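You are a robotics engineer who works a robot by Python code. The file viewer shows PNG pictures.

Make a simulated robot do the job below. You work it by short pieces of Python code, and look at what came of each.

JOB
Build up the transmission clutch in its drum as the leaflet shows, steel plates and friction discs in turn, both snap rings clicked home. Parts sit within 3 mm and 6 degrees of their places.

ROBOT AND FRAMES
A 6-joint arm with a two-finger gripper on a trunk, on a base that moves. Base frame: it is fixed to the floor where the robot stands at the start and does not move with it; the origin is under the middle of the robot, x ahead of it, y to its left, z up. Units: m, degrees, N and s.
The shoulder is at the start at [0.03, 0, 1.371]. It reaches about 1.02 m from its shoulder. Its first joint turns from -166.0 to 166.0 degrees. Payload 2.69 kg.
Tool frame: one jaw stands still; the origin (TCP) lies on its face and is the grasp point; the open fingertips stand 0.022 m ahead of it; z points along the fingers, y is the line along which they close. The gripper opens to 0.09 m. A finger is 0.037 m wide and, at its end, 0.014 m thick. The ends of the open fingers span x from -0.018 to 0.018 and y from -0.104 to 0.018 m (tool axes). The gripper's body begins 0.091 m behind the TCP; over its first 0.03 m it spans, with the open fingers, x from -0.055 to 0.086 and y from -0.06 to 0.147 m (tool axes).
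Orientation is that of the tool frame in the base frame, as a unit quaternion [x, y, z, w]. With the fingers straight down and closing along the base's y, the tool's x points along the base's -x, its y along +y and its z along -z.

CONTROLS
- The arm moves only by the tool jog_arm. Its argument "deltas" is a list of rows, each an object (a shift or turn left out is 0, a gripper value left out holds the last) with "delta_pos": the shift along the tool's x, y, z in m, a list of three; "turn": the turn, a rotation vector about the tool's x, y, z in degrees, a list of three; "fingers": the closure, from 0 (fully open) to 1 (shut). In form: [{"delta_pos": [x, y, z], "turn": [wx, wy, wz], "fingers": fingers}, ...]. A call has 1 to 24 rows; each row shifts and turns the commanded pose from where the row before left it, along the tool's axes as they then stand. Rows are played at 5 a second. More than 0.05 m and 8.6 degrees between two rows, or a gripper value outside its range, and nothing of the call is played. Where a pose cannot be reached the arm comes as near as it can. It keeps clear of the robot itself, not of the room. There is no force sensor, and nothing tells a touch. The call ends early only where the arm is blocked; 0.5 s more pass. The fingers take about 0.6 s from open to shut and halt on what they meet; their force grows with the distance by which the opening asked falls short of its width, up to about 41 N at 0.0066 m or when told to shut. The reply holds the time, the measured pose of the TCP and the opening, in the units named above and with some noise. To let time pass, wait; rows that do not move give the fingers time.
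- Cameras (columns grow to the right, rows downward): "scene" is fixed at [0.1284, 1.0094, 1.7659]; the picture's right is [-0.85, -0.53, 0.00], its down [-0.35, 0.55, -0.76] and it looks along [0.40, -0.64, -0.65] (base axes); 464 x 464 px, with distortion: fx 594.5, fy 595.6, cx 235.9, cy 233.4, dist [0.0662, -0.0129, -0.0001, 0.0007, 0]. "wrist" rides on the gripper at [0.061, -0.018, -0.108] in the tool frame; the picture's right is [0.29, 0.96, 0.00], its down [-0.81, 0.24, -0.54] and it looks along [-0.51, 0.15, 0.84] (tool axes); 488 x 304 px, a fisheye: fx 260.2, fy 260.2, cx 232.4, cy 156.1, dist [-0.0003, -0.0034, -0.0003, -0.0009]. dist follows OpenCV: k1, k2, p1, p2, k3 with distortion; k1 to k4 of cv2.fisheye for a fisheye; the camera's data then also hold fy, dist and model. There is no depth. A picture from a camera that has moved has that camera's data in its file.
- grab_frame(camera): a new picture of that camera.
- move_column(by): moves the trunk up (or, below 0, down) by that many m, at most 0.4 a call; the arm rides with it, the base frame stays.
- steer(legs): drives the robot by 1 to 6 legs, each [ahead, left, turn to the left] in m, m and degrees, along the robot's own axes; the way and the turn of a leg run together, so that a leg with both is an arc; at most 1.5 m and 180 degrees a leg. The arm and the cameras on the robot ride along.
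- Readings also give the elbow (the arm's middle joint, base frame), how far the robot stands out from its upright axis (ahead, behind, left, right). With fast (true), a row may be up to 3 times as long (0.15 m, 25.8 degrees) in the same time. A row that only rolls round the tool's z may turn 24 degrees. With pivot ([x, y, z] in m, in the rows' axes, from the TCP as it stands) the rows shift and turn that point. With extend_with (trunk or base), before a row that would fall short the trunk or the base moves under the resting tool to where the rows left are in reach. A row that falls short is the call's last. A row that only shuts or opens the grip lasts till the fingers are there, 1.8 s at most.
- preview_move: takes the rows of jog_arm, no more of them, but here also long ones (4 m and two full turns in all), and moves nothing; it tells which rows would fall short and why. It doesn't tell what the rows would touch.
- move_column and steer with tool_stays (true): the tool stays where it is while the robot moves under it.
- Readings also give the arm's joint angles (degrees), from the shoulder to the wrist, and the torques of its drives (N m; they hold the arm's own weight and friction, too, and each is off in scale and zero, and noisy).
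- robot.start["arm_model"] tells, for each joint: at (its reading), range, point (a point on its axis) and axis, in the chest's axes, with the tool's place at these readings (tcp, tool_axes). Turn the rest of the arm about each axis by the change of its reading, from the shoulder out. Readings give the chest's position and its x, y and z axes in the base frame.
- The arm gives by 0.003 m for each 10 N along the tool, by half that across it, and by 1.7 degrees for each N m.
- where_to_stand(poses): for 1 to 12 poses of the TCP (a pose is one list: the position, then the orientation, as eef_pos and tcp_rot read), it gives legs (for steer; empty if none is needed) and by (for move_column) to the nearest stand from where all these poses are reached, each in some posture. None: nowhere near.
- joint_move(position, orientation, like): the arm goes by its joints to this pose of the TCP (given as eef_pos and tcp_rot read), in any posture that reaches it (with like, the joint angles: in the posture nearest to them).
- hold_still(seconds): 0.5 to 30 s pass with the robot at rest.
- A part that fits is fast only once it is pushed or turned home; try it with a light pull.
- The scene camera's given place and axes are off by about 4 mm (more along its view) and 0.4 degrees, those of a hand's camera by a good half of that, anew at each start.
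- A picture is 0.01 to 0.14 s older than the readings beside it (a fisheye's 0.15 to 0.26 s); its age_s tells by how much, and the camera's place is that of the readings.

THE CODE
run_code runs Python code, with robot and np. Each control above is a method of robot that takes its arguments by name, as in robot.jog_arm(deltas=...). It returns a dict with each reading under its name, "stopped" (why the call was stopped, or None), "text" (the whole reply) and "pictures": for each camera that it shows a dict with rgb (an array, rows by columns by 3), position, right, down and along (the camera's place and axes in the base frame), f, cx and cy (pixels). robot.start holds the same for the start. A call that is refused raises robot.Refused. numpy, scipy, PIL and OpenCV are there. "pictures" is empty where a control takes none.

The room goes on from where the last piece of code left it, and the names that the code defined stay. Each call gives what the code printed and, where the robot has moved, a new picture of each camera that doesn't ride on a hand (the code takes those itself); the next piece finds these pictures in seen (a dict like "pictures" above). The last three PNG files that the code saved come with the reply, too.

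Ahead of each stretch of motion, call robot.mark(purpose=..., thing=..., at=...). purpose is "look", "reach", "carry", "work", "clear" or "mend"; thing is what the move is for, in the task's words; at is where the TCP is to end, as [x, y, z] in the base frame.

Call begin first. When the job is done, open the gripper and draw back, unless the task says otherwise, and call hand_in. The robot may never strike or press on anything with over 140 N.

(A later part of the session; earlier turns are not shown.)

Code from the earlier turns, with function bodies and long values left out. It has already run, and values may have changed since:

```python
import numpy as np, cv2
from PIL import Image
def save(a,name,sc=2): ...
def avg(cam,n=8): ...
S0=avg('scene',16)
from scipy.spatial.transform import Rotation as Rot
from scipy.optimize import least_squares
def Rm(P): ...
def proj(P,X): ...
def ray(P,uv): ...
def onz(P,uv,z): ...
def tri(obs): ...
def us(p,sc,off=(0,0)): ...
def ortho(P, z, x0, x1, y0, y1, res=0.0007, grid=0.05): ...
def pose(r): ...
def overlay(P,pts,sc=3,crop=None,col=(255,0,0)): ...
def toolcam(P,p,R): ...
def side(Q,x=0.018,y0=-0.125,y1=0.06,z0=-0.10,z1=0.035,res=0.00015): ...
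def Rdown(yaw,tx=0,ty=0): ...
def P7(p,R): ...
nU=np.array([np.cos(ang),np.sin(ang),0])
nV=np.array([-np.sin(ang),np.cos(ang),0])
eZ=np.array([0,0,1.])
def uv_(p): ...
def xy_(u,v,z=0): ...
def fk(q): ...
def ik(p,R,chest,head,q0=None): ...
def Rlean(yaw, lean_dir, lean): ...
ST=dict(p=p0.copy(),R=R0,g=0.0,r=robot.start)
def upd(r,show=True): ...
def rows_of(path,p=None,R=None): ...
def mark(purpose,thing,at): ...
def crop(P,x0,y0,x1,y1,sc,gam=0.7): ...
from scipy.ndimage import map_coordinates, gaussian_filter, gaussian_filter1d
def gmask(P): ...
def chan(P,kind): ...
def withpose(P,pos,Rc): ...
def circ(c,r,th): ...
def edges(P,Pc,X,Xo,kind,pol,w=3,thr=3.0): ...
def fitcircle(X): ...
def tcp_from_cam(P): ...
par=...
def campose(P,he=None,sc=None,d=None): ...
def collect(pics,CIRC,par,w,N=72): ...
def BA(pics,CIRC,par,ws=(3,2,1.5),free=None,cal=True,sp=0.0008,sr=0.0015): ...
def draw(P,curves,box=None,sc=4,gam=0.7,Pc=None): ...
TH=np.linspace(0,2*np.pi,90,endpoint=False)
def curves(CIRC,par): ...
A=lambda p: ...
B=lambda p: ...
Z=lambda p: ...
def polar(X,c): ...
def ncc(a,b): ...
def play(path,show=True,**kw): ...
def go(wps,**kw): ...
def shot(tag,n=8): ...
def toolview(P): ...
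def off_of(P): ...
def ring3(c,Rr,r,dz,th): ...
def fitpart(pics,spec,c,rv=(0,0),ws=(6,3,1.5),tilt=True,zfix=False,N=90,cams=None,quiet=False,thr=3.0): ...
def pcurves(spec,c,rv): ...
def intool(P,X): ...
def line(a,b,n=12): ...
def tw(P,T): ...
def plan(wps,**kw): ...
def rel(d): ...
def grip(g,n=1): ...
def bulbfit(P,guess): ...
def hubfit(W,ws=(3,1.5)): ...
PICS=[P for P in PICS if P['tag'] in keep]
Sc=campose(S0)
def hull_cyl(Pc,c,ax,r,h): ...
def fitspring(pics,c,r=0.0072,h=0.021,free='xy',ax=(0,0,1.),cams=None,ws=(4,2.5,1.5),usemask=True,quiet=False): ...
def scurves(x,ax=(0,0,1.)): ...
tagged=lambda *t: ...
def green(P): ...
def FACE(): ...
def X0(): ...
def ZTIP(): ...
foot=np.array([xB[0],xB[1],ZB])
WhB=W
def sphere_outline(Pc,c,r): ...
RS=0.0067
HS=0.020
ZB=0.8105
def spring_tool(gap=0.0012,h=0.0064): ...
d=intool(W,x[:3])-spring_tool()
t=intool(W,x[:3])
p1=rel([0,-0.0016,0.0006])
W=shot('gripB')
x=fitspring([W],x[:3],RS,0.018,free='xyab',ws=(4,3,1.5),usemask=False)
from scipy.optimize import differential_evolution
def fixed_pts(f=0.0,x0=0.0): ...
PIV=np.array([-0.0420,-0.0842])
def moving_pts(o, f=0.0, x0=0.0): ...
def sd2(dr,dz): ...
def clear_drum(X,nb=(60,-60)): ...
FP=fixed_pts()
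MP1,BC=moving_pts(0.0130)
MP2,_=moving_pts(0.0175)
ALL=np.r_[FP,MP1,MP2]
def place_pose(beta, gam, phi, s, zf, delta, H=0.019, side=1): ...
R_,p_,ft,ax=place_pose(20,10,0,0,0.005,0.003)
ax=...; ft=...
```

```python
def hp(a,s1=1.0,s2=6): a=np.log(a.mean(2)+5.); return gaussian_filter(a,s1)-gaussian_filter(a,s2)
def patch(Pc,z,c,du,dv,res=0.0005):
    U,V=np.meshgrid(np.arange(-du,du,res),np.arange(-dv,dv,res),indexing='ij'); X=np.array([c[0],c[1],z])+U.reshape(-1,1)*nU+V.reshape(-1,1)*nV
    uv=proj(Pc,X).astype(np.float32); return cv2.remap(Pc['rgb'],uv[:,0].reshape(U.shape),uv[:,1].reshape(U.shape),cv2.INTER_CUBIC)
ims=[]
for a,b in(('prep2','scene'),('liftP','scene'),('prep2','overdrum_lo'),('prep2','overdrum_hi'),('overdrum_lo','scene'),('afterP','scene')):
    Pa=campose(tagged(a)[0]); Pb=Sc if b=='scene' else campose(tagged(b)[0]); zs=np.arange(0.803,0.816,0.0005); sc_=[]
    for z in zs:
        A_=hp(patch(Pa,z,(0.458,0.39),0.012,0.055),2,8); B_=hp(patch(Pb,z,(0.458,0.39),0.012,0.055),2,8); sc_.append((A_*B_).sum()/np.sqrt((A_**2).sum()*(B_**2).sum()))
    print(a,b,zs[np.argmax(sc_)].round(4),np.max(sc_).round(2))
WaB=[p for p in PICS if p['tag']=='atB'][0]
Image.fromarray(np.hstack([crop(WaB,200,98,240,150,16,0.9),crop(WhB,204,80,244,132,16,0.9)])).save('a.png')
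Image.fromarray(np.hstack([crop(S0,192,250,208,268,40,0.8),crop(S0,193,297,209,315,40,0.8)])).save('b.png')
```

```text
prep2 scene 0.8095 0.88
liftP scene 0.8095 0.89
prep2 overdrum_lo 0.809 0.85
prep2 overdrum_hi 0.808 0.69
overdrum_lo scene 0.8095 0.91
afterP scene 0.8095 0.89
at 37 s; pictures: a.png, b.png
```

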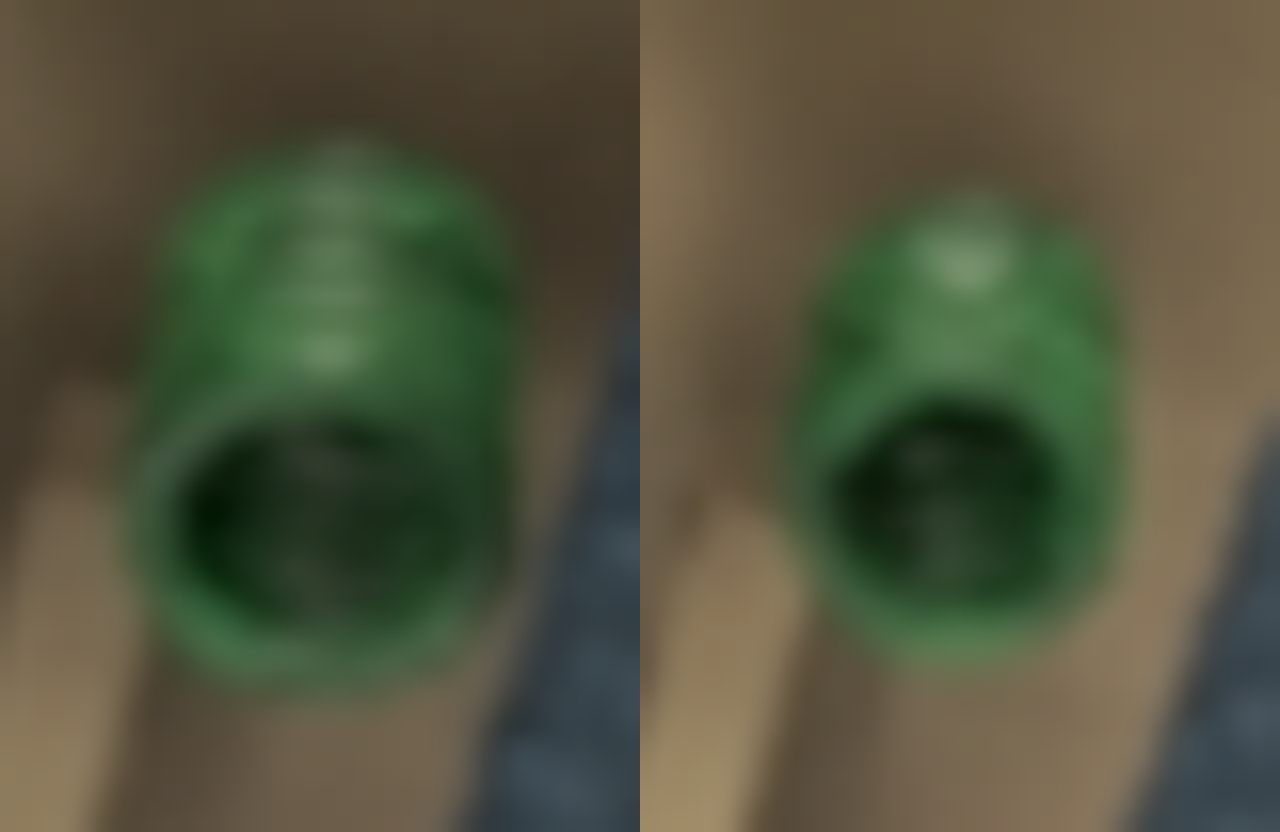

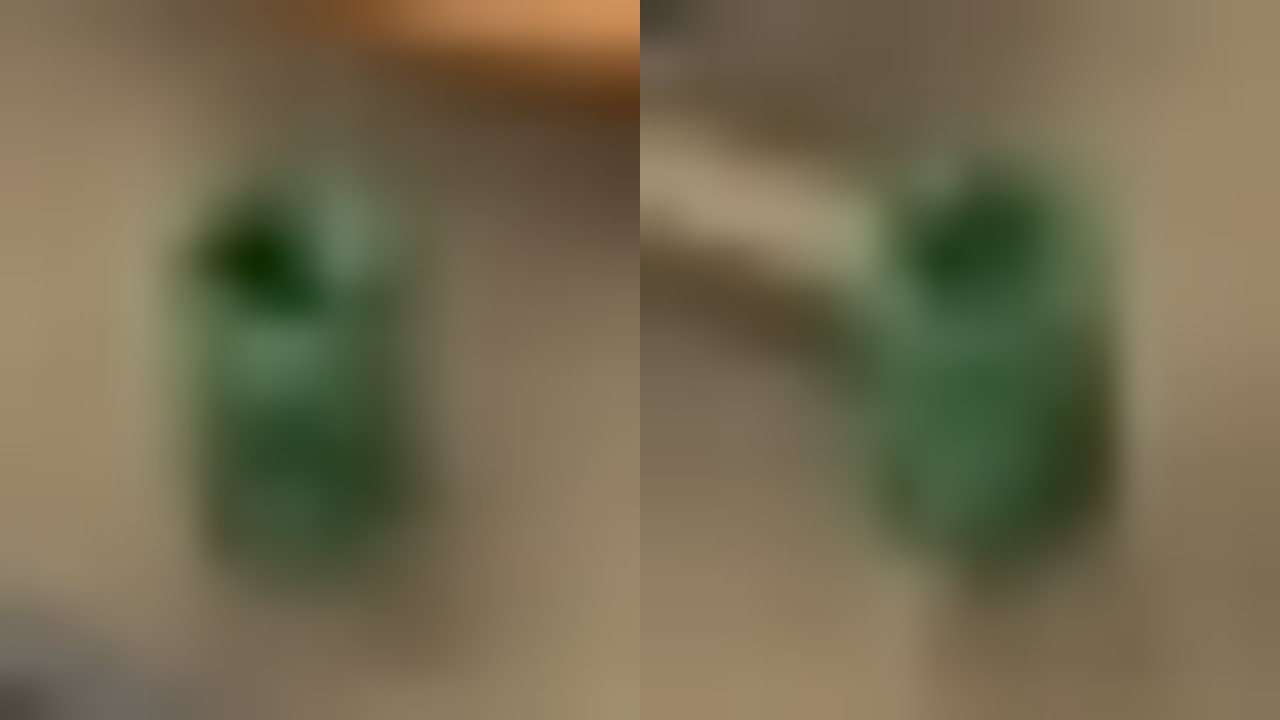

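```python
ZB=0.8095; HS=0.020
def spring_tool(gap=0.0012,h=0.0032): return np.array([X0()-0.002,FACE()-0.0005-RS-gap,ZTIP()+h])
mark('mend','spring',rel([0.001,0,0.0035]))
p0_=ST['cp'].copy(); p1=rel([0.001,0.0005,0.0035]); R=ST['cR']
play([(p0_,R,0.78),(p0_,R,0.78),((p0_+p1)/2,R,0.78),(p1,R,0.78),(p1,R,0.78),(p1,R,0.78)])
W=shot('atB2'); W['d']=np.zeros(6); x=fitspring([W],[0.6468,0.3118,ZB+0.001],RS,0.0185,free='xy',ws=(4,3,1.5),usemask=False); print('in tool',intool(W,x[:3]),spring_tool())
a1=draw(W,scurves(x),(160,70,280,180),6)
grip(0.895)
W=shot('gripB2'); W['d']=np.zeros(6); x=fitspring([W],x[:3],RS,0.0185,free='xyab',ws=(4,3,1.5),usemask=False); print('in tool',intool(W,x[:3]))
Image.fromarray(np.hstack([a1,draw(W,scurves(x),(160,70,280,180),6)])).save('a.png')
```

```text
t 39.2 p [0.6472 0.3161 0.8457] ypr [-0.58 -0.07  8.02] open 0.0209 stop None
   q [-43.0, 56.0, 0.0, 81.5, -0.7, 42.6, 43.4] tau [-2.28, -24.66, -0.3, -7.63, 1.23, -1.05, 0.02]
   rows 6 err mm [ 3.4 -0.6  4.5] deg [-0.56 -0.16 -0.18]
atB2 read-cmd [ 2.7 -0.9  3.8] [-0.47 -0.13 -0.18]
spring [0.6476 0.3118 0.8105 0.0067 0.0185] [0. 0.] n 11 med 0.54
in tool [-0.0005 -0.0038  0.0346] [-0.0004 -0.0065  0.0308]
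t 40.7 p [0.6473 0.3181 0.8461] ypr [-0.11  0.12  7.91] open 0.0092 stop None
   q [-43.0, 56.0, 0.0, 81.4, -0.2, 42.6, 43.0] tau [-0.77, -22.46, -0.36, -5.31, 0.36, -0.48, 0.09]
   rows 1 err mm [3.5 1.4 4.9] deg [-0.12  0.11 -0.29]
gripB2 read-cmd [2.6 1.6 5. ] [-0.12  0.06 -0.24]
spring [0.6466 0.3133 0.8105 0.0067 0.0185] [13.   2.1] n 36 med 0.12
in tool [ 0.0005 -0.0048  0.0358]
at 41 s; pictures: scene, a.png
```

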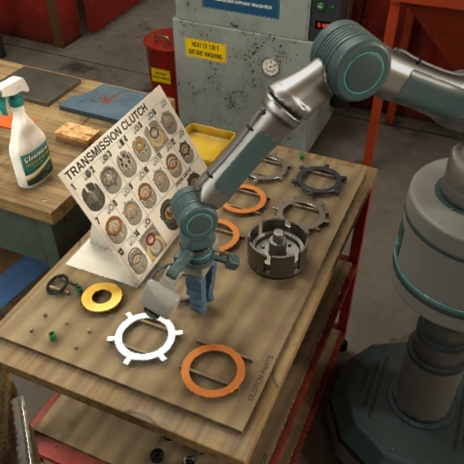

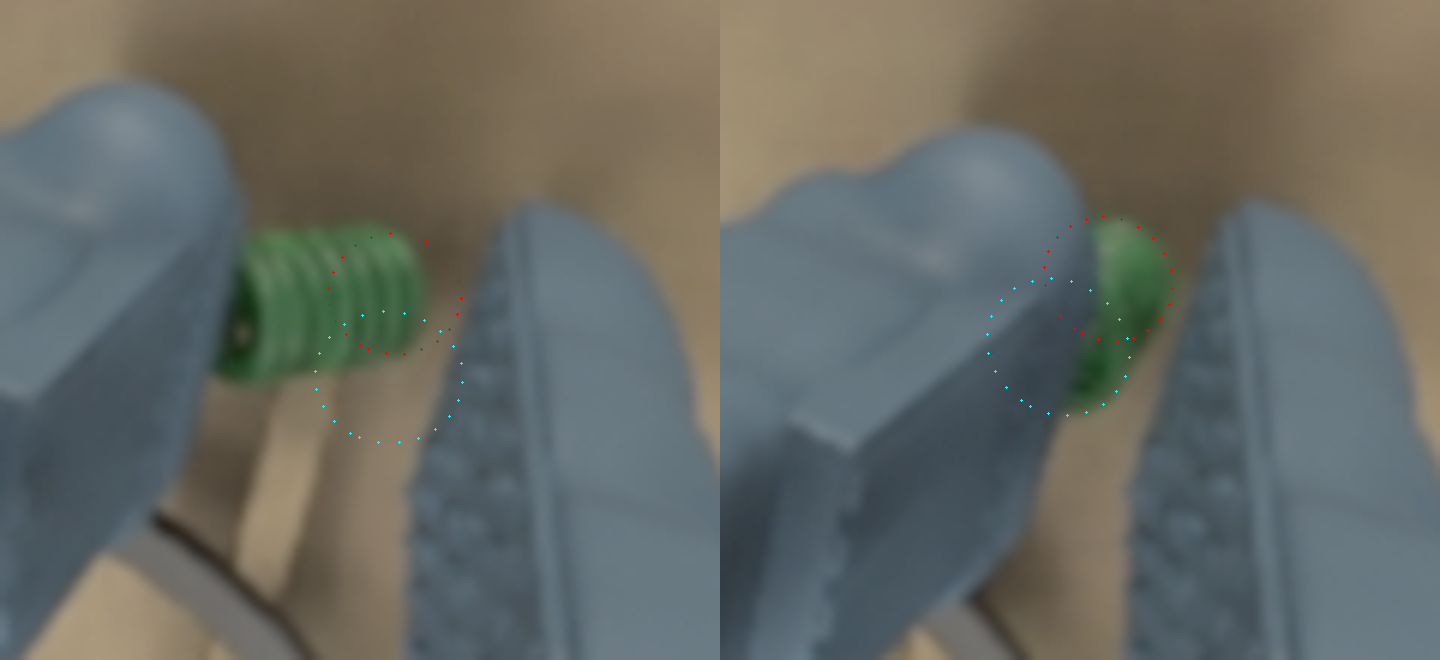

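```python
p0_=ST['cp'].copy(); R=ST['cR']; g=ST['g']
play([(p0_+[0,0,dz],R,g) for dz in(0.002,0.004,0.006,0.008,0.011,0.014,0.015)]+[(p0_+[0,0,0.015],R,0.73)]*3)
W=shot('hovB2'); W['d']=np.zeros(6); x=fitspring([W],[0.6468,0.3118,ZB+0.001],RS,0.0185,free='xy',ws=(6,3,1.5),usemask=False); print('in tool',intool(W,x[:3]),spring_tool())
Image.fromarray(draw(W,scurves(x),(160,70,280,180),6)).save('a.png')
```

```text
t 43.1 p [0.6448 0.3182 0.855 ] ypr [0.02 0.23 8.02] open 0.024 stop None
   q [-43.0, 54.7, 0.0, 82.2, 0.1, 43.1, 42.7] tau [0.74, -29.22, 0.16, -8.54, 0.22, -0.01, 0.0]
   rows 10 err mm [ 1.   1.5 -1.2] deg [-0.02  0.23 -0.18]
hovB2 read-cmd [ 1.   1.1 -1.5] [-0.03  0.18 -0.11]
spring [0.6458 0.3128 0.8105 0.0067 0.0185] [0. 0.] n 60 med 0.48
in tool [-0.0003 -0.0051  0.0443] [-0.0004 -0.0065  0.0308]
at 43 s; pictures: scene, a.png
```

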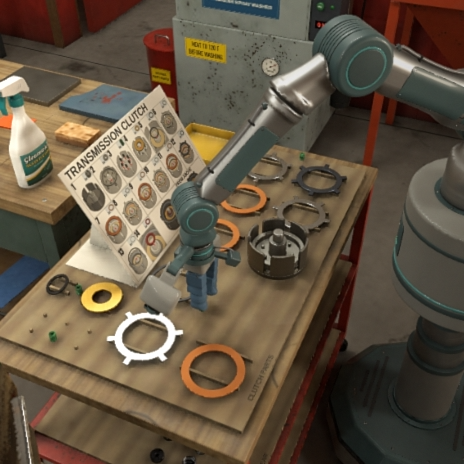

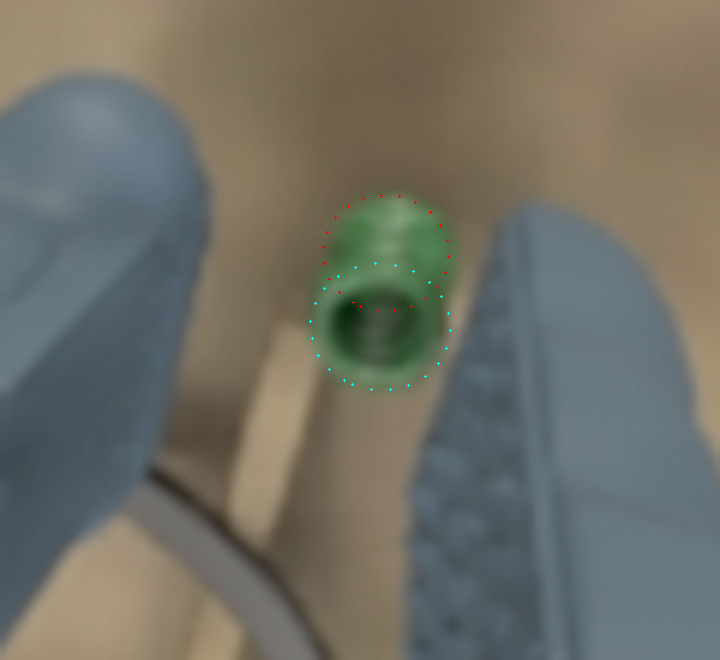

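```python
def spring_tool(gap=0.0012,h=0.0030): return np.array([X0()-0.002,FACE()-0.0005-RS-gap,ZTIP()+h])
def seespring(W,xy,ws=(6,3,1.5),free='xy'):
    W.setdefault('d',np.zeros(6)); x=fitspring([W],[xy[0],xy[1],ZB+0.001],RS,0.0185,free=free,ws=ws,usemask=False); t=intool(W,x[:3]-[0,0,0.001]); print('   foot in tool',t); return x,t
x,t=seespring(W,x); d=t-spring_tool()
go([(rel([d[0],d[1],0.002]),),(rel(d),)],v=0.03,acc=0.15,blend=0.002)
W=shot('atB3'); x,t=seespring(W,x,ws=(4,3,1.5))
Image.fromarray(draw(W,scurves(x),(160,70,280,180),6)).save('a.png')
```

```text
spring [0.6458 0.3128 0.8105 0.0067 0.0185] [0. 0.] n 60 med 0.48
   foot in tool [-0.0004 -0.0051  0.0453]
t 44.3 p [0.6446 0.319  0.8422] ypr [-0.1   0.24  8.02] open 0.024 stop None
   q [-43.1, 56.2, 0.0, 81.5, 0.1, 42.2, 42.8] tau [0.7, -31.15, 0.31, -8.35, 0.07, -0.26, -0.02]
   rows 4 err mm [1.  0.9 0.6] deg [-0.13  0.22 -0.18]
atB3 read-cmd [0.6 0.8 0.5] [-0.11  0.22 -0.17]
spring [0.6455 0.3127 0.8105 0.0067 0.0185] [0. 0.] n 66 med 0.21
   foot in tool [-0.0006 -0.0063  0.0326]
at 44 s; pictures: scene, a.png
```

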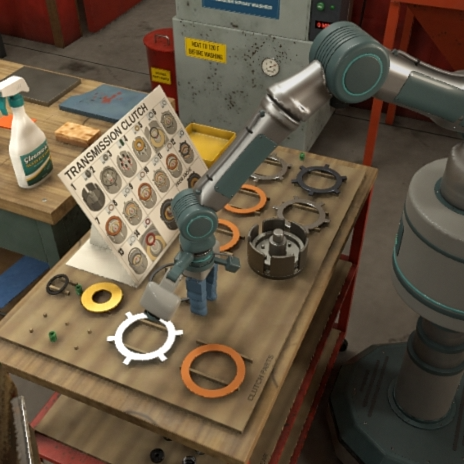

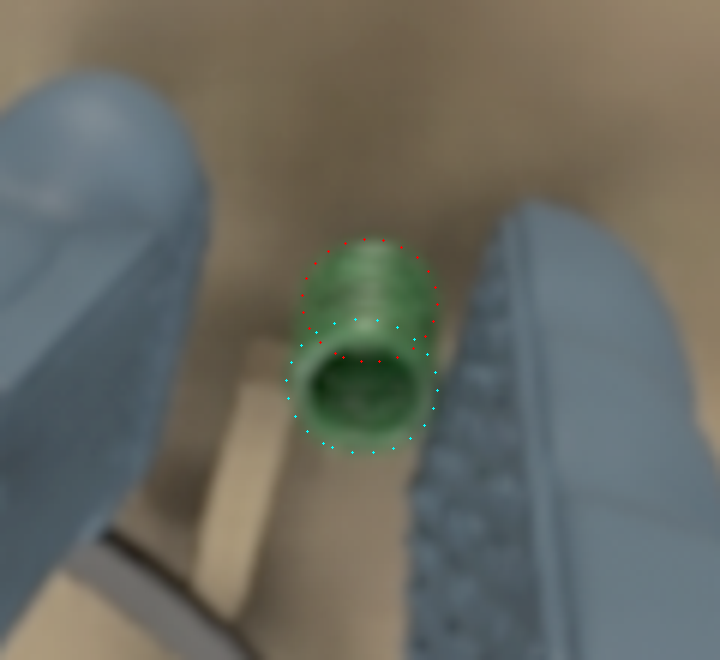

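```python
p1=rel([0,-0.0008,0.002]); R=ST['cR']
play([(p1,R,0.73)]*2+[(p1,R,0.895)]*4)
W=shot('gripB3'); x,t=seespring(W,x,ws=(3,1.5),free='xyab')
Image.fromarray(draw(W,scurves(x),(160,70,280,180),6)).save('a.png')
```

```text
t 46.1 p [0.6438 0.3174 0.8393] ypr [ 0.11 -0.12  8.02] open 0.0127 stop None
   q [-43.1, 56.2, 0.0, 82.0, -0.1, 41.5, 43.0] tau [0.54, -30.3, -0.54, -8.51, 0.13, -0.15, 0.03]
   rows 6 err mm [ 0.1  0.1 -0.3] deg [ 0.12 -0.11 -0.18]
gripB3 read-cmd [ 0.4  0.2 -0.5] [ 0.12 -0.12 -0.2 ]
spring [0.6458 0.3117 0.8105 0.0067 0.0185] [-1.4 -1.6] n 52 med 0.28
   foot in tool [-0.0008 -0.006   0.0296]
at 46 s; pictures: scene, a.png
```

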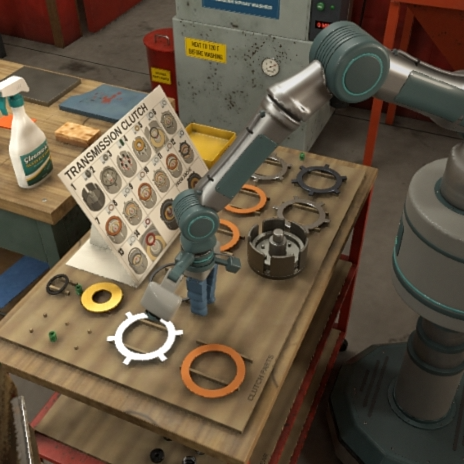

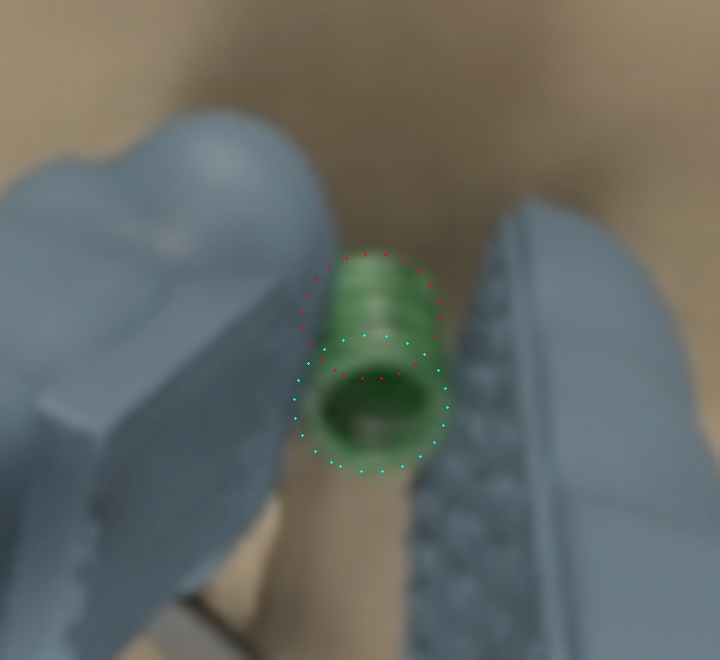

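```python
hS=t.copy(); PIN=dict(c=np.array([0.5860,0.0892]),a=7.7,z=0.8360,r=0.036)
def pinpos(k,P_=None):
    P_=P_ or PIN; a=np.radians(P_['a']+60*k); return np.array([P_['c'][0]+P_['r']*np.cos(a),P_['c'][1]+P_['r']*np.sin(a),P_['z']])
def hidden(Pc,X):
    o=Pc['position']; D_=np.array([par['dx'],par['dy']]); bad=False
    for z in np.arange(X[2]+0.004,0.893,0.002):
        q=X+(o-X)*(z-X[2])/(o[2]-X[2]); r=np.linalg.norm(q[:2]-D_)
        if (z<0.870 and r<0.0225) or r<0.014 or (z<0.878 and 0.061<r<0.072): bad=True
    return bad
def fitpins(W,ks=range(6),ws=(5,3,1.5),zfree=False,P0=None,rp=0.0027):
    Pc=campose(W); P0=P0 or PIN; x=np.array([*P0['c'],P0['a'],P0['z']]); th=np.linspace(0,2*np.pi,24,endpoint=False)
    mk=lambda y:dict(c=y[:2].copy(),a=y[2],z=y[3],r=0.036); xi=x.copy(); ks=[k for k in ks if not hidden(Pc,pinpos(k,P0))]
    # coarse search first
    best=None; Lm=gaussian_filter(chan(W,'lum'),0.7)
    if 'mask' not in W: W['mask']=gmask(W)
    for dx in np.arange(-.003,.0031,.0005):
        for dy in np.arange(-.003,.0031,.0005):
            s=0
            for k in ks:
                c=pinpos(k,P0)+[dx,dy,0]; ui=proj(Pc,circ(c,rp-.0007,th)); uo=proj(Pc,circ(c,rp+.0005,th))
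                if ui[:,1].min()<2 or ui[:,1].max()>301 or W['mask'][int(ui[0,1]),int(ui[0,0])]: continue
                s+=np.clip(map_coordinates(Lm,ui.T[::-1],order=1)-map_coordinates(Lm,uo.T[::-1],order=1),-15,15).mean()
            if best is None or s>best[0]: best=(s,dx,dy)
    x[:2]+=best[1:]
    for w in ws[1:]:
        obs=[]
        for k in ks:
            c=pinpos(k,mk(x)); u,n,ok=edges(W,Pc,circ(c,rp,th),circ(c,rp+.001,th),'lum',-1,min(w,2),2.0)
            if ok.sum()>7: obs.append((k,th[ok],u[ok],n[ok]))
        def res(y,raw=False):
            e=np.concatenate([((proj(Pc,circ(pinpos(k,mk(y)),y[4],t_))-u)*n).sum(1) for k,t_,u,n in obs])
            return e if raw else np.r_[np.sign(e)*np.sqrt(np.log1p((e/.4)**2)),(y[3]-xi[3])/(0.01 if zfree else 1e-6),(y[2]-xi[2])/2]
        s=least_squares(res,np.r_[x,rp],x_scale=[.001,.001,1,.001,.001]); x=s.x[:4]; rp=s.x[4]
    e=res(s.x,True); print('pins',x,'rp %.4f'%rp,'used',[o[0] for o in obs],'n',len(e),'med',np.median(abs(e)).round(2)); return mk(x)
def pincurves(P_): return [np.concatenate([circ(pinpos(k,P_),0.0028,TH[::8]) for k in range(6)])]
Rs=Rdown(7.7); pin=pinpos(3); tg=np.array([pin[0],pin[1],0.882])-Rs.apply(hS)
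mark('carry','spring',tg-[0,0,0.04])
p=ST['cp']
go([(p+[0,0,0.04],),(np.r_[p[:2]*0.8+tg[:2]*0.2,0.942],Rs),(np.r_[tg[:2],0.942],),(tg,)],v=0.18,acc=0.4,blend=0.015)
W=shot('hovPin1'); W['d']=np.zeros(6); Pp=fitpins(W,zfree=True); Pp=fitpins(W); print('pin in tool',intool(W,pinpos(3,Pp)),hS)
xs=np.r_[tw(W,hS)+[0,0,.001],RS,.0185,0,0]
Image.fromarray(draw(W,pincurves(Pp)+scurves(xs),(100,20,330,230),5)).save('a.png')
```

```text
t 49.0 p [0.5486 0.0913 0.9114] ypr [0.01 0.11 7.57] open 0.0127 stop None
   q [-33.4, 28.1, 0.0, 128.8, 0.1, 23.0, 33.5] tau [0.76, -18.77, 0.6, -5.97, 0.32, -0.04, -0.01]
   rows 12 err mm [-0.1  1.1 -0.2] deg [-0.01  0.11 -0.13]
hovPin1 read-cmd [-0.2  0.8 -0.3] [-0.    0.07 -0.07]
pins [0.5865 0.0892 7.7003 0.836 ] rp 0.0025 used [3] n 24 med 0.12
pins [0.5865 0.0892 7.7003 0.836 ] rp 0.0025 used [3] n 24 med 0.12
pin in tool [-0.0015 -0.0069  0.0753] [-0.0008 -0.006   0.0296]
at 49 s; pictures: scene, a.png
```

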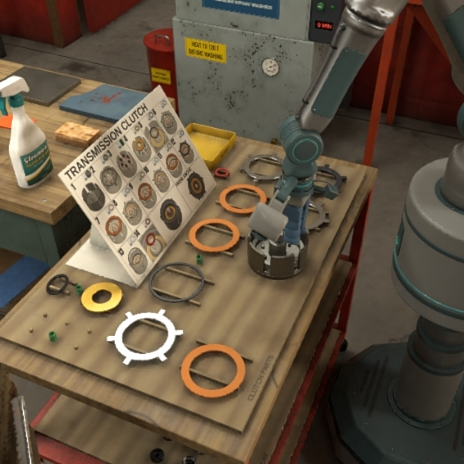

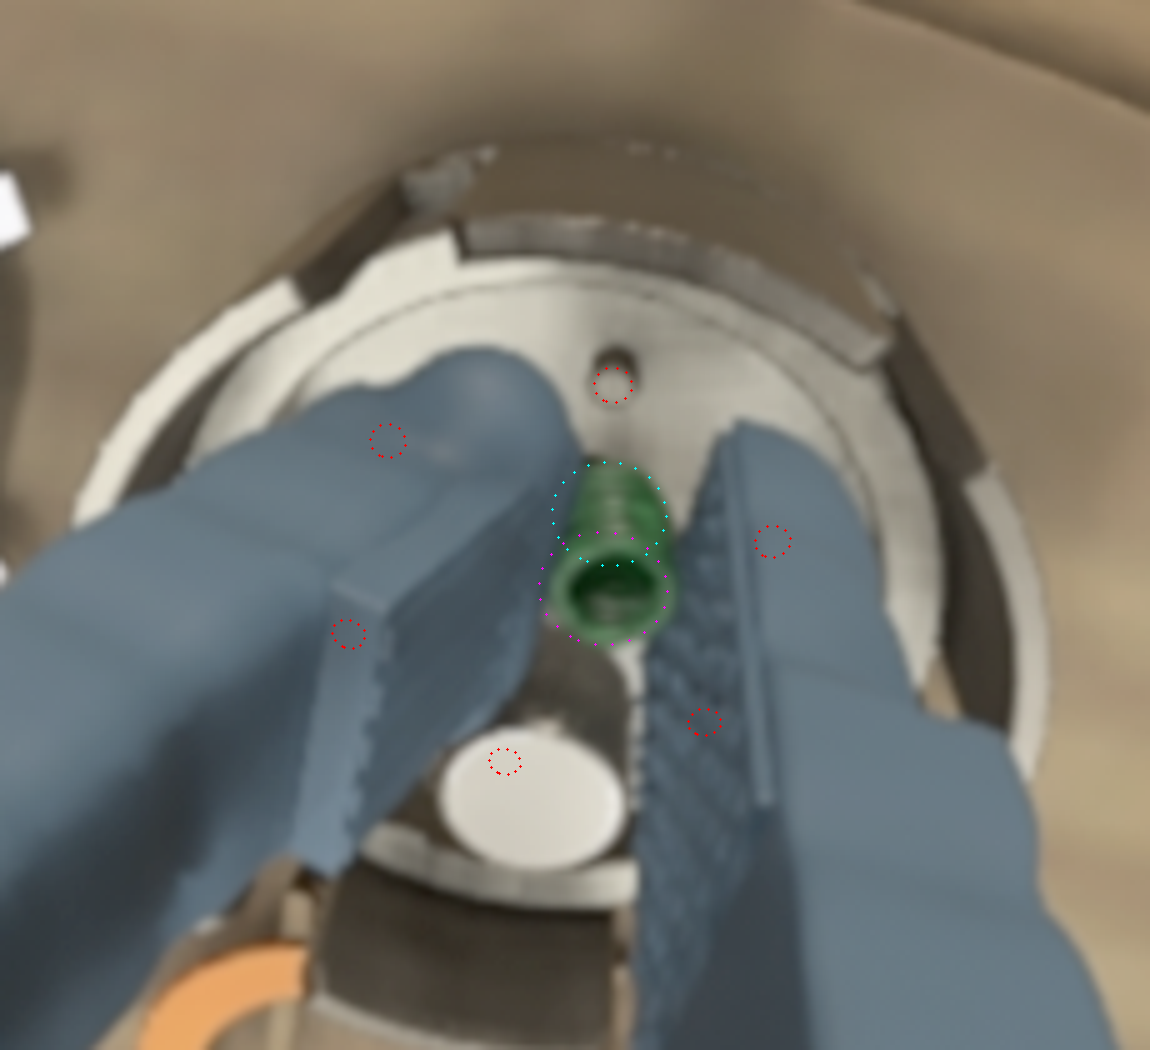

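```python
def springtool(W,h0):
    """pose of the held spring in the tool frame (foot point, tilt); the foot's depth is kept"""
    Wt=dict(W); Pc=campose(W); c=tw(W,h0); x=fitspring([W],c+[0,0,.001],RS,.0185,free='xyab',ws=(3,1.5),usemask=False,cams=[Pc])
    ax=Rot.from_rotvec([x[5],x[6],0]).apply(eZ); mid=x[:3]+ax*0.009
    return intool(W,x[:3]-ax*.001),intool(W,mid),x
FEAT=lambda:[((par['dx'],par['dy'],par['dz']),par['dri']),((par['dx'],par['dy'],par['dz']),par['dro']),((par['dx'],par['dy'],par['tz']),par['tr']),((PIN['c'][0],PIN['c'][1],0.8437),0.0518)]
def feats(W,F=None):
    Pc=campose(W); out=[]; th=np.linspace(0,2*np.pi,240,endpoint=False)
    for c,r in (F or FEAT()):
        t_=th if r>.03 else th[::4]
        for pol in(1,-1):
            X=circ(c,r,t_); u,n,ok=edges(W,Pc,X,circ(c,r+.002,t_),'lum',pol,2,5.0)
            if c[2]<0.87: ok&=np.array([not hidden(Pc,x) for x in X])
            ok&=green(W)[np.clip(u[:,1].astype(int),0,303),np.clip(u[:,0].astype(int),0,487)]<6
            if ok.sum()>8: out.append((onz(Pc,u,c[2]),np.array(c),r,t_,pol,ok))
    return out
def track(Wref,W,F=None,ws=(4,2,1.5),show=None):
    FF=feats(Wref,F); d=np.zeros(6)
    for w in ws:
        Pc=campose(W,d=d); obs=[]
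        for X,c,r,t_,pol,ok0 in FF:
            Xm=circ(c,r,t_); um=proj(Pc,Xm); sh=np.where(ok0[:,None],X-Xm,0)
            rr=np.array([gaussian_filter1d((sh[:,:2]*np.c_[np.cos(t_),np.sin(t_)]).sum(1),2,mode='wrap')/np.maximum(gaussian_filter1d(ok0*1.,2,mode='wrap'),.05)]).T
            Xs=Xm+rr*np.c_[np.cos(t_),np.sin(t_),0*t_]
            u,n,ok=edges(W,Pc,Xs,Xs+.002*np.c_[np.cos(t_),np.sin(t_),0*t_],'lum',pol,w,5.0); ok&=ok0
            if c[2]<0.87: ok&=np.array([not hidden(Pc,x) for x in Xs])
            if ok.sum()>4: obs.append((Xs[ok],u[ok],n[ok]))
        def res(y,raw=False):
            Q=campose(W,d=y); e=np.concatenate([((proj(Q,X)-u)*n).sum(1) for X,u,n in obs])
            return e if raw else np.r_[np.sign(e)*np.sqrt(np.log1p((e/max(.4,w/4))**2))*.5,y[:3]/.002,y[3:]/.0012]
        s=least_squares(res,d,x_scale=.001); d=s.x
    e=res(d,True); sd=np.sqrt(np.diag(np.linalg.inv(s.jac.T@s.jac))); W['d']=d
    print('track d',(d[:3]*1000).round(1),np.degrees(d[3:]).round(2),'sd',(sd[:3]*1000).round(1),'n',[len(o[0]) for o in obs],'med',np.median(abs(e)).round(2))
    return [o[0] for o in obs]
def intool(P,X):
    d=P.get('d',np.zeros(6)); return (Rot.from_rotvec(d[3:])*P['Re']).inv().apply(X-P['pe']-d[:3])
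def tw(P,T):
    d=P.get('d',np.zeros(6)); return P['pe']+d[:3]+(Rot.from_rotvec(d[3:])*P['Re']).apply(T)
Wh=W; ft,mid,xs=springtool(W,hS); print(ft,mid)
pinw=pinpos(3,Pp); aim=np.r_[(ft[:2]+mid[:2])/2,ft[2]]
e=pinw-tw(W,aim); print('to go',e*1000)
tipz=tw(W,[X0(),FACE()+.005,ZTIP()])[2]
p=ST['cp']; tg=p+[e[0],e[1],0.8437-tipz]
go([(tg+[0,0,0.025],),(tg,)],v=0.04,acc=0.15,blend=0.005)
W=shot('atPin1'); W['d']=np.zeros(6); cs=track(Wh,W); print('pin-foot',(pinw-tw(W,aim))*1000,'tip z',tw(W,[X0(),FACE()+.005,ZTIP()])[2])
Image.fromarray(draw(W,[np.concatenate(cs),circ(pinw,.003,TH[::6])],(80,20,350,290),4)).save('a.png')
```

```text
spring [0.5504 0.0864 0.8827 0.0067 0.0185] [ 0.8 -2.5] n 61 med 0.39
[-0.0014 -0.0048  0.0296] [-0.0009 -0.0049  0.0196]
to go [  0.5539  -1.9993 -45.7012]
t 50.8 p [0.5493 0.0868 0.8727] ypr [0.01 0.11 7.57] open 0.0127 stop None
   q [-33.0, 33.6, 0.0, 129.0, 0.2, 17.3, 33.0] tau [0.11, -20.85, 0.32, -4.75, 0.04, -0.18, 0.12]
   rows 7 err mm [ 0.  -1.4  1.1] deg [-0.01  0.11 -0.13]
atPin1 read-cmd [ 0.  -1.9  0.1] [ 0.03  0.14 -0.06]
track d [0.2 1.8 0.1] [-0.   -0.03 -0.  ] sd [0.1 0.1 0.1] n [71, 18, 20, 73, 38, 5] med 0.27
pin-foot [-0.4011  0.8952 -6.1551] tip z 0.8441412412427837
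at 51 s; pictures: scene, a.png
```

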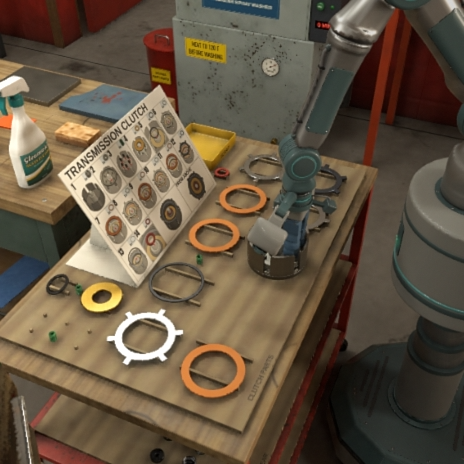

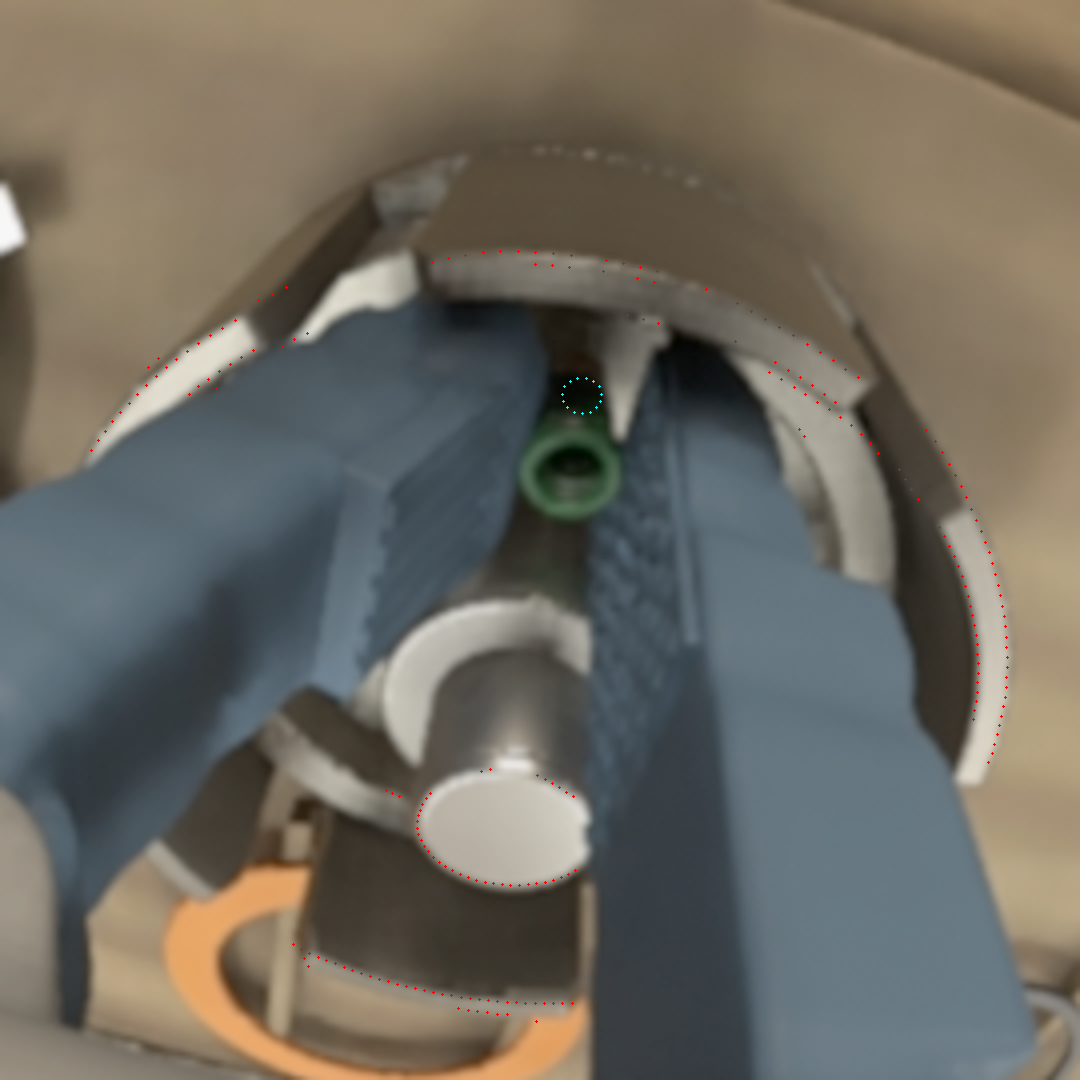

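```python
aim[1]-=0.0004
e=pinw-tw(W,aim); p=ST['cp']; R=ST['cR']; g=ST['g']
play([(p+[e[0],e[1],-0.001],R,g),(p+[e[0],e[1],-0.0025],R,g),(p+[e[0],e[1],-0.0035],R,g),(p+[e[0],e[1],-0.0035],R,g)])
W=shot('atPin1b'); W['d']=np.zeros(6); cs=track(Wh,W); print('pin-foot',(pinw-tw(W,aim))*1000,'tip z',tw(W,[X0(),FACE()+.005,ZTIP()])[2])
Image.fromarray(draw(W,[np.concatenate(cs),circ(pinw,.003,TH[::6])],(140,60,300,250),6,0.5)).save('a.png')
```

```text
t 51.6 p [0.5501 0.0899 0.8693] ypr [0.01 0.11 7.57] open 0.0127 stop None
   q [-33.0, 34.1, 0.0, 128.6, 0.5, 17.2, 32.9] tau [0.32, -19.41, 0.3, -2.89, -0.02, 0.34, 0.0]
   rows 4 err mm [1.3 0.4 1.2] deg [-0.01  0.11 -0.13]
atPin1b read-cmd [0.7 0.3 0.9] [ 0.07  0.11 -0.16]
track d [ 0.5 -0.1 -0.4] [-0.   -0.02 -0.01] sd [0.1 0.1 0.1] n [68, 20, 19, 74, 42] med 0.26
pin-foot [-0.9738 -0.3508 -2.9698] tip z 0.8409622471978524
at 52 s; pictures: scene, a.png
```

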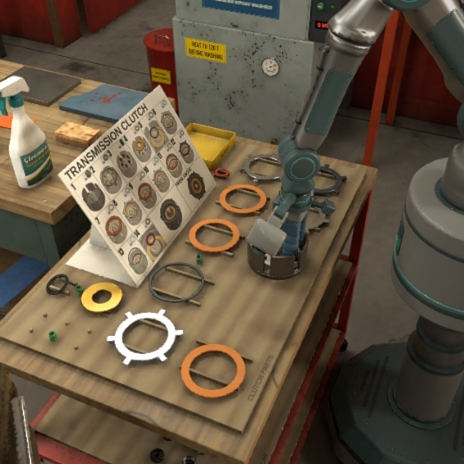

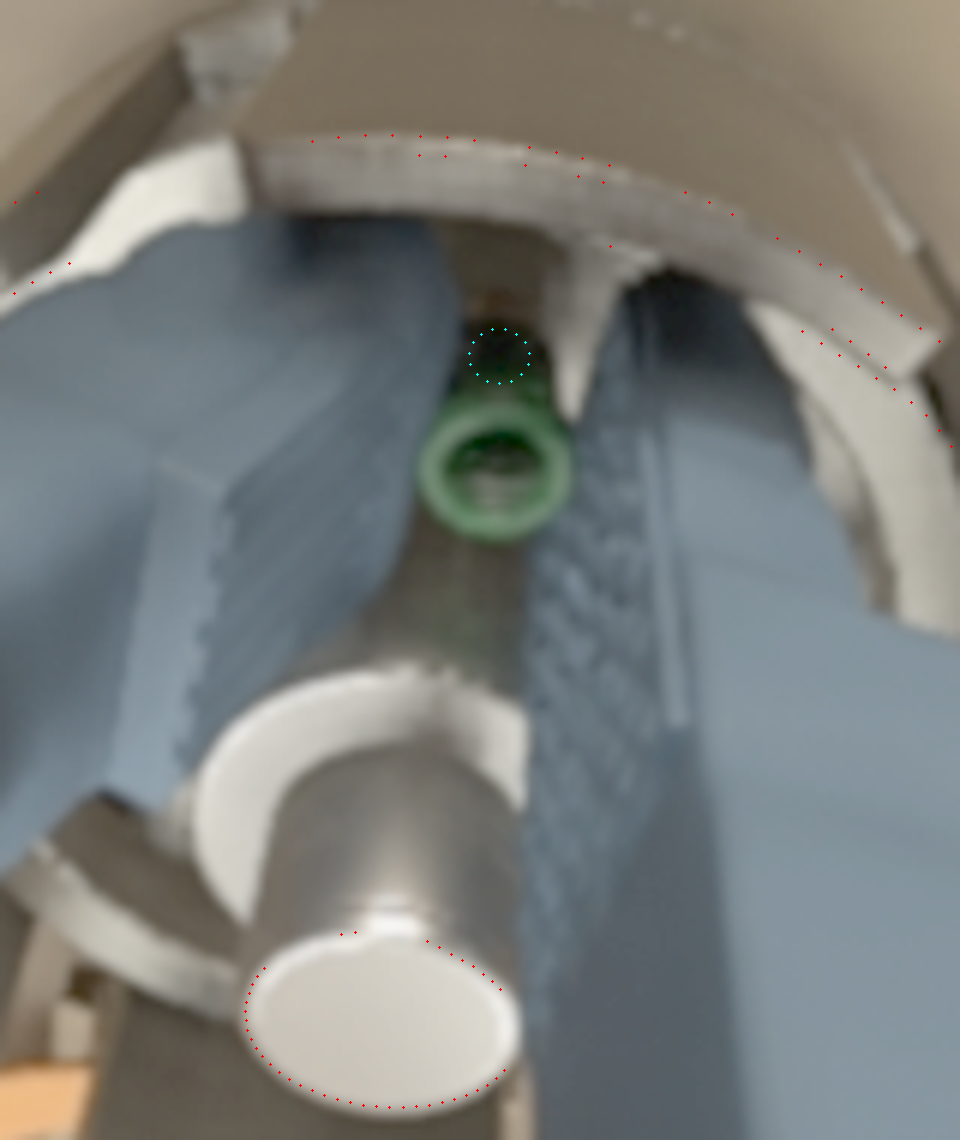

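```python
def rimshift(Wref,W,show=False):
    F=[((PIN['c'][0],PIN['c'][1],0.8437),0.0518),((PIN['c'][0],PIN['c'][1],0.8437),0.0612)]
    FF=feats(Wref,F); Pc=campose(W); obs=[]
    for X,c,r,t_,pol,ok0 in FF:
        Xm=circ(c,r,t_); sh=np.where(ok0[:,None],X-Xm,0); e_=np.c_[np.cos(t_),np.sin(t_),0*t_]
        rr=np.array([gaussian_filter1d((sh*e_).sum(1),2,mode='wrap')/np.maximum(gaussian_filter1d(ok0*1.,2,mode='wrap'),.05)]).T; Xs=Xm+rr*e_
        u,n,ok=edges(W,Pc,Xs,Xs+.002*e_,'lum',pol,2.5,4.0); ok&=ok0; ok&=np.array([not hidden(Pc,x) for x in Xs])
        if ok.sum()>2:
            obs.append((Xs[ok],u[ok],n[ok])); dr=((onz(Pc,u[ok],c[2])-Xs[ok])*e_[ok]).sum(1)*1000
            if show: print(r,pol,[(int(np.degrees(a)),round(b,1)) for a,b in zip(t_[ok],dr)][::3])
    def res(y):
        e=np.concatenate([((proj(Pc,X+[y[0],y[1],0])-u)*n).sum(1) for X,u,n in obs]); return np.r_[np.sign(e)*np.sqrt(np.log1p((e/.4)**2))*.5,y/.002]
    s=least_squares(res,[0,0],x_scale=.001); print('piston shift',s.x*1000,'sd',np.sqrt(np.diag(np.linalg.inv(s.jac.T@s.jac)))*1000); return s.x
Wa=[p for p in PICS if p['tag']=='atPin1'][0]
for Q in(Wa,W):
    track(Wh,Q,FEAT()[:3]); rimshift(Wh,Q,True); print('pin-foot',(pinw-tw(Q,aim))*1000)
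Image.fromarray(np.hstack([crop(Wa,140,60,340,260,4,.6),crop(W,140,60,340,260,4,.6)])).save('a.png')
```

```text
track d [0.2 1.8 0. ] [-0.   -0.03 -0.  ] sd [0.1 0.1 0.1] n [71, 18, 20, 73, 38] med 0.26
0.0518 1 [(149, np.float64(-0.2)), (352, np.float64(-0.6))]
0.0612 -1 [(121, np.float64(-0.0)), (126, np.float64(0.1)), (130, np.float64(-0.1)), (351, np.float64(-0.3)), (355, np.float64(-0.3))]
piston shift [-0.2892 -0.2151] sd [0.3802 0.3838]
pin-foot [-0.4559  1.2896 -6.1394]
track d [ 0.5 -0.1 -0.4] [-0.   -0.02 -0.01] sd [0.1 0.1 0.1] n [68, 20, 19, 74, 42] med 0.26
0.0612 -1 [(121, np.float64(-0.1)), (126, np.float64(-0.1)), (130, np.float64(-0.1)), (352, np.float64(-0.3))]
piston shift [-0.1329 -0.1979] sd [0.525  0.4629]
pin-foot [-0.9738 -0.3508 -2.9698]
at 52 s; pictures: a.png
```

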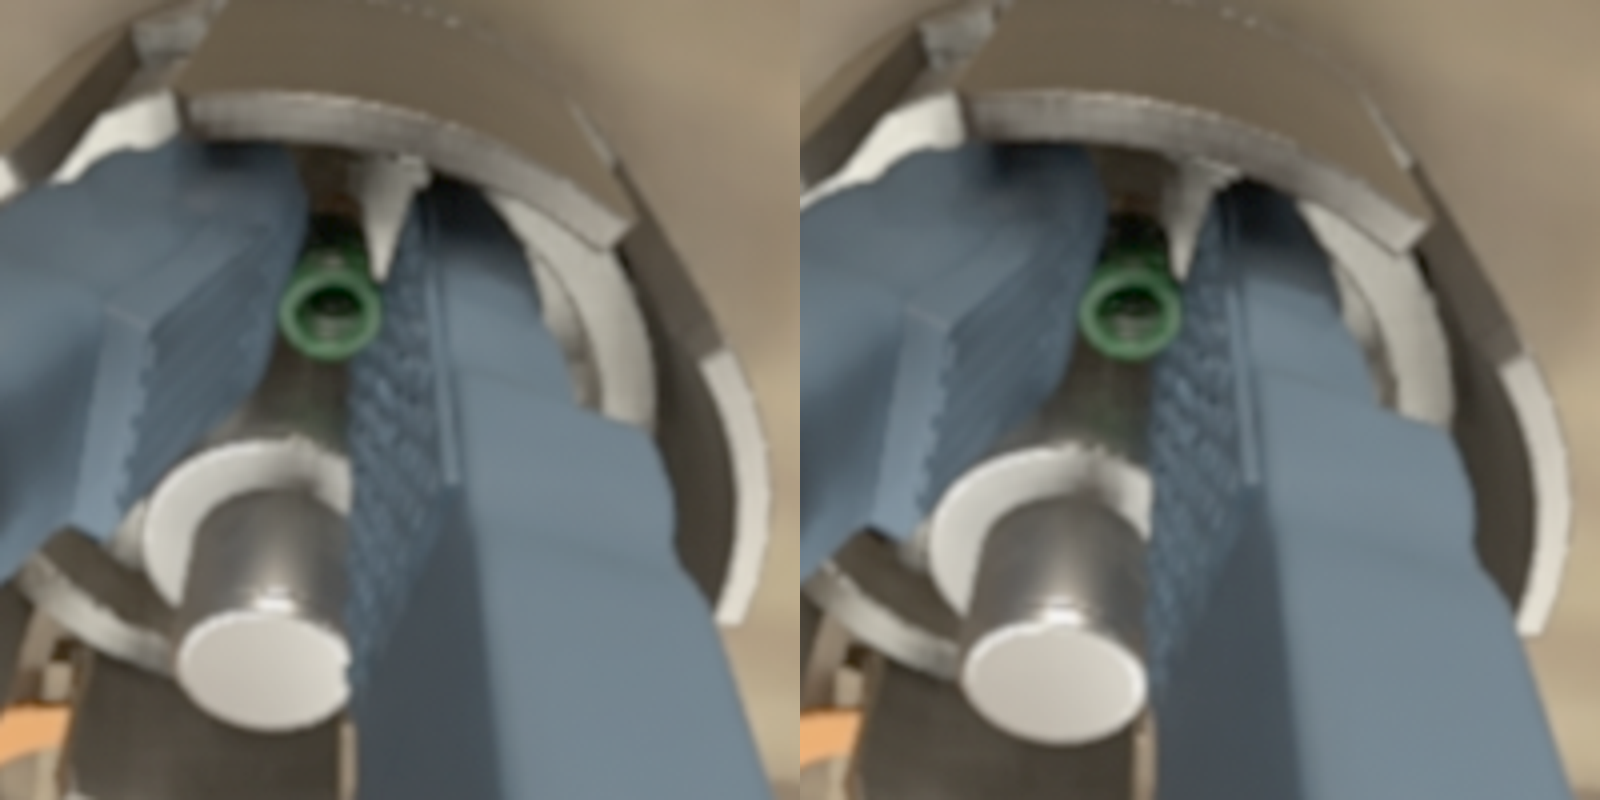

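```python
def model_clear(R,p,k,o=(0.0127,0.0175),nb=()):
    X=np.r_[fixed_pts(FACE(),X0()),*[moving_pts(a,FACE()-.0005,X0())[0] for a in o]]; Xw=p+R.apply(X)
    Xl=Rot.from_euler('z',-(PIN['a']+60*k),degrees=True).apply(Xw-np.r_[PIN['c'],0.8295]); return {a:round(b*1000,1) for a,b in clear_drum(Xl,nb).items()}
Rn=Rot.from_rotvec(W['d'][3:])*W['Re']; pn=W['pe']+W['d'][:3]
print('now',model_clear(Rn,pn,3))
for phi in(0,-3,-5,-7):
    for gam in(0,2):
        for dz in(0,-0.002):
            R2=Rot.from_euler('z',phi,degrees=True)*Rn*Rot.from_euler('x',gam,degrees=True); p2=np.r_[pinw[:2],tw(W,aim)[2]+dz]-R2.apply(aim); print(phi,gam,dz,model_clear(R2,p2,3))
```

```text
now {'floor': np.float64(11.1), 'rim': np.float64(-1.1), 'hub': np.float64(0.8), 'top': np.float64(9.2), 'wall': np.float64(1.7)}
0 0 0 {'floor': np.float64(11.1), 'rim': np.float64(-1.8), 'hub': np.float64(1.8), 'top': np.float64(10.2), 'wall': np.float64(0.7)}
0 0 -0.002 {'floor': np.float64(9.1), 'rim': np.float64(-3.1), 'hub': np.float64(1.8), 'top': np.float64(10.2), 'wall': np.float64(0.7)}
0 2 0 {'floor': np.float64(10.6), 'rim': np.float64(-1.8), 'hub': np.float64(1.4), 'top': np.float64(9.8), 'wall': np.float64(1.0)}
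0 2 -0.002 {'floor': np.float64(8.6), 'rim': np.float64(-3.7), 'hub': np.float64(1.4), 'top': np.float64(9.8), 'wall': np.float64(1.0)}
-3 0 0 {'floor': np.float64(11.1), 'rim': np.float64(-1.3), 'hub': np.float64(2.5), 'top': np.float64(10.9), 'wall': np.float64(0.0)}
-3 0 -0.002 {'floor': np.float64(9.1), 'rim': np.float64(-3.1), 'hub': np.float64(2.5), 'top': np.float64(10.4), 'wall': np.float64(0.0)}
-3 2 0 {'floor': np.float64(10.6), 'rim': np.float64(-1.7), 'hub': np.float64(2.1), 'top': np.float64(10.5), 'wall': np.float64(0.3)}
-3 2 -0.002 {'floor': np.float64(8.6), 'rim': np.float64(-3.4), 'hub': np.float64(2.1), 'top': np.float64(10.5), 'wall': np.float64(0.3)}
-5 0 0 {'floor': np.float64(11.1), 'rim': np.float64(-1.1), 'hub': np.float64(3.0), 'top': np.float64(10.8), 'wall': np.float64(-0.4)}
-5 0 -0.002 {'floor': np.float64(9.1), 'rim': np.float64(-3.0), 'hub': np.float64(2.9), 'top': np.float64(10.1), 'wall': np.float64(-0.4)}
-5 2 0 {'floor': np.float64(10.6), 'rim': np.float64(-1.7), 'hub': np.float64(2.5), 'top': np.float64(10.9), 'wall': np.float64(-0.1)}
-5 2 -0.002 {'floor': np.float64(8.6), 'rim': np.float64(-3.0), 'hub': np.float64(2.5), 'top': np.float64(10.4), 'wall': np.float64(-0.1)}
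-7 0 0 {'floor': np.float64(11.1), 'rim': np.float64(-1.1), 'hub': np.float64(2.7), 'top': np.float64(10.4), 'wall': np.float64(-0.9)}
-7 0 -0.002 {'floor': np.float64(9.1), 'rim': np.float64(-2.5), 'hub': np.float64(2.6), 'top': np.float64(9.8), 'wall': np.float64(-0.9)}
-7 2 0 {'floor': np.float64(10.6), 'rim': np.float64(-1.7), 'hub': np.float64(2.8), 'top': np.float64(10.7), 'wall': np.float64(-0.5)}
-7 2 -0.002 {'floor': np.float64(8.6), 'rim': np.float64(-2.6), 'hub': np.float64(2.7), 'top': np.float64(10.0), 'wall': np.float64(-0.5)}
at 52 s; pictures: none, as the robot has not moved
```

```python
aim=np.array([-0.0013,-0.0052,0.0296])
def nudge(W,pinw,dz=0.0,dyaw=0.0,n=3):
    e=pinw-tw(W,aim); R2=Rot.from_euler('z',dyaw,degrees=True)*ST['cR']; f=ST['cp']+ST['cR'].apply(aim)+[e[0],e[1],dz]
    return play([(f-R2.apply(aim),R2,ST['g'])]*n)
def check(Wh,pinw,tag,F=None):
    W=shot(tag); W['d']=np.zeros(6); cs=track(Wh,W,F); e=pinw-tw(W,aim); print('pin-foot',(e*1000).round(2),'tool',(W['Re'].inv().apply(e)*1000).round(2),'tip z',tw(W,[X0(),FACE()+.005,ZTIP()])[2].round(4)); W['cs']=cs; return W,e
nudge(W,pinw,dz=0.0007,dyaw=-3)
W,e=check(Wh,pinw,'atPin1c')
```

```text
t 52.3 p [0.5496 0.0894 0.8694] ypr [0.12 0.11 4.81] open 0.0127 stop None
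   q [-33.1, 34.0, 0.0, 128.7, 0.3, 17.2, 35.9] tau [-1.23, -19.64, 0.31, -4.23, 0.19, 0.17, 0.11]
   rows 3 err mm [1.6 0.2 0.6] deg [0.11 0.12 0.11]
atPin1c read-cmd [ 1.  -0.7  0.2] [0.1  0.15 0.14]
track d [ 0.5  0.6 -0.4] [ 0.   -0.03 -0.  ] sd [0.1 0.1 0.1] n [63, 10, 17, 68, 37] med 0.24
pin-foot [-0.38  0.3  -2.96] tool [0.35 0.33 2.96] tip z 0.841
at 52 s; pictures: scene
```

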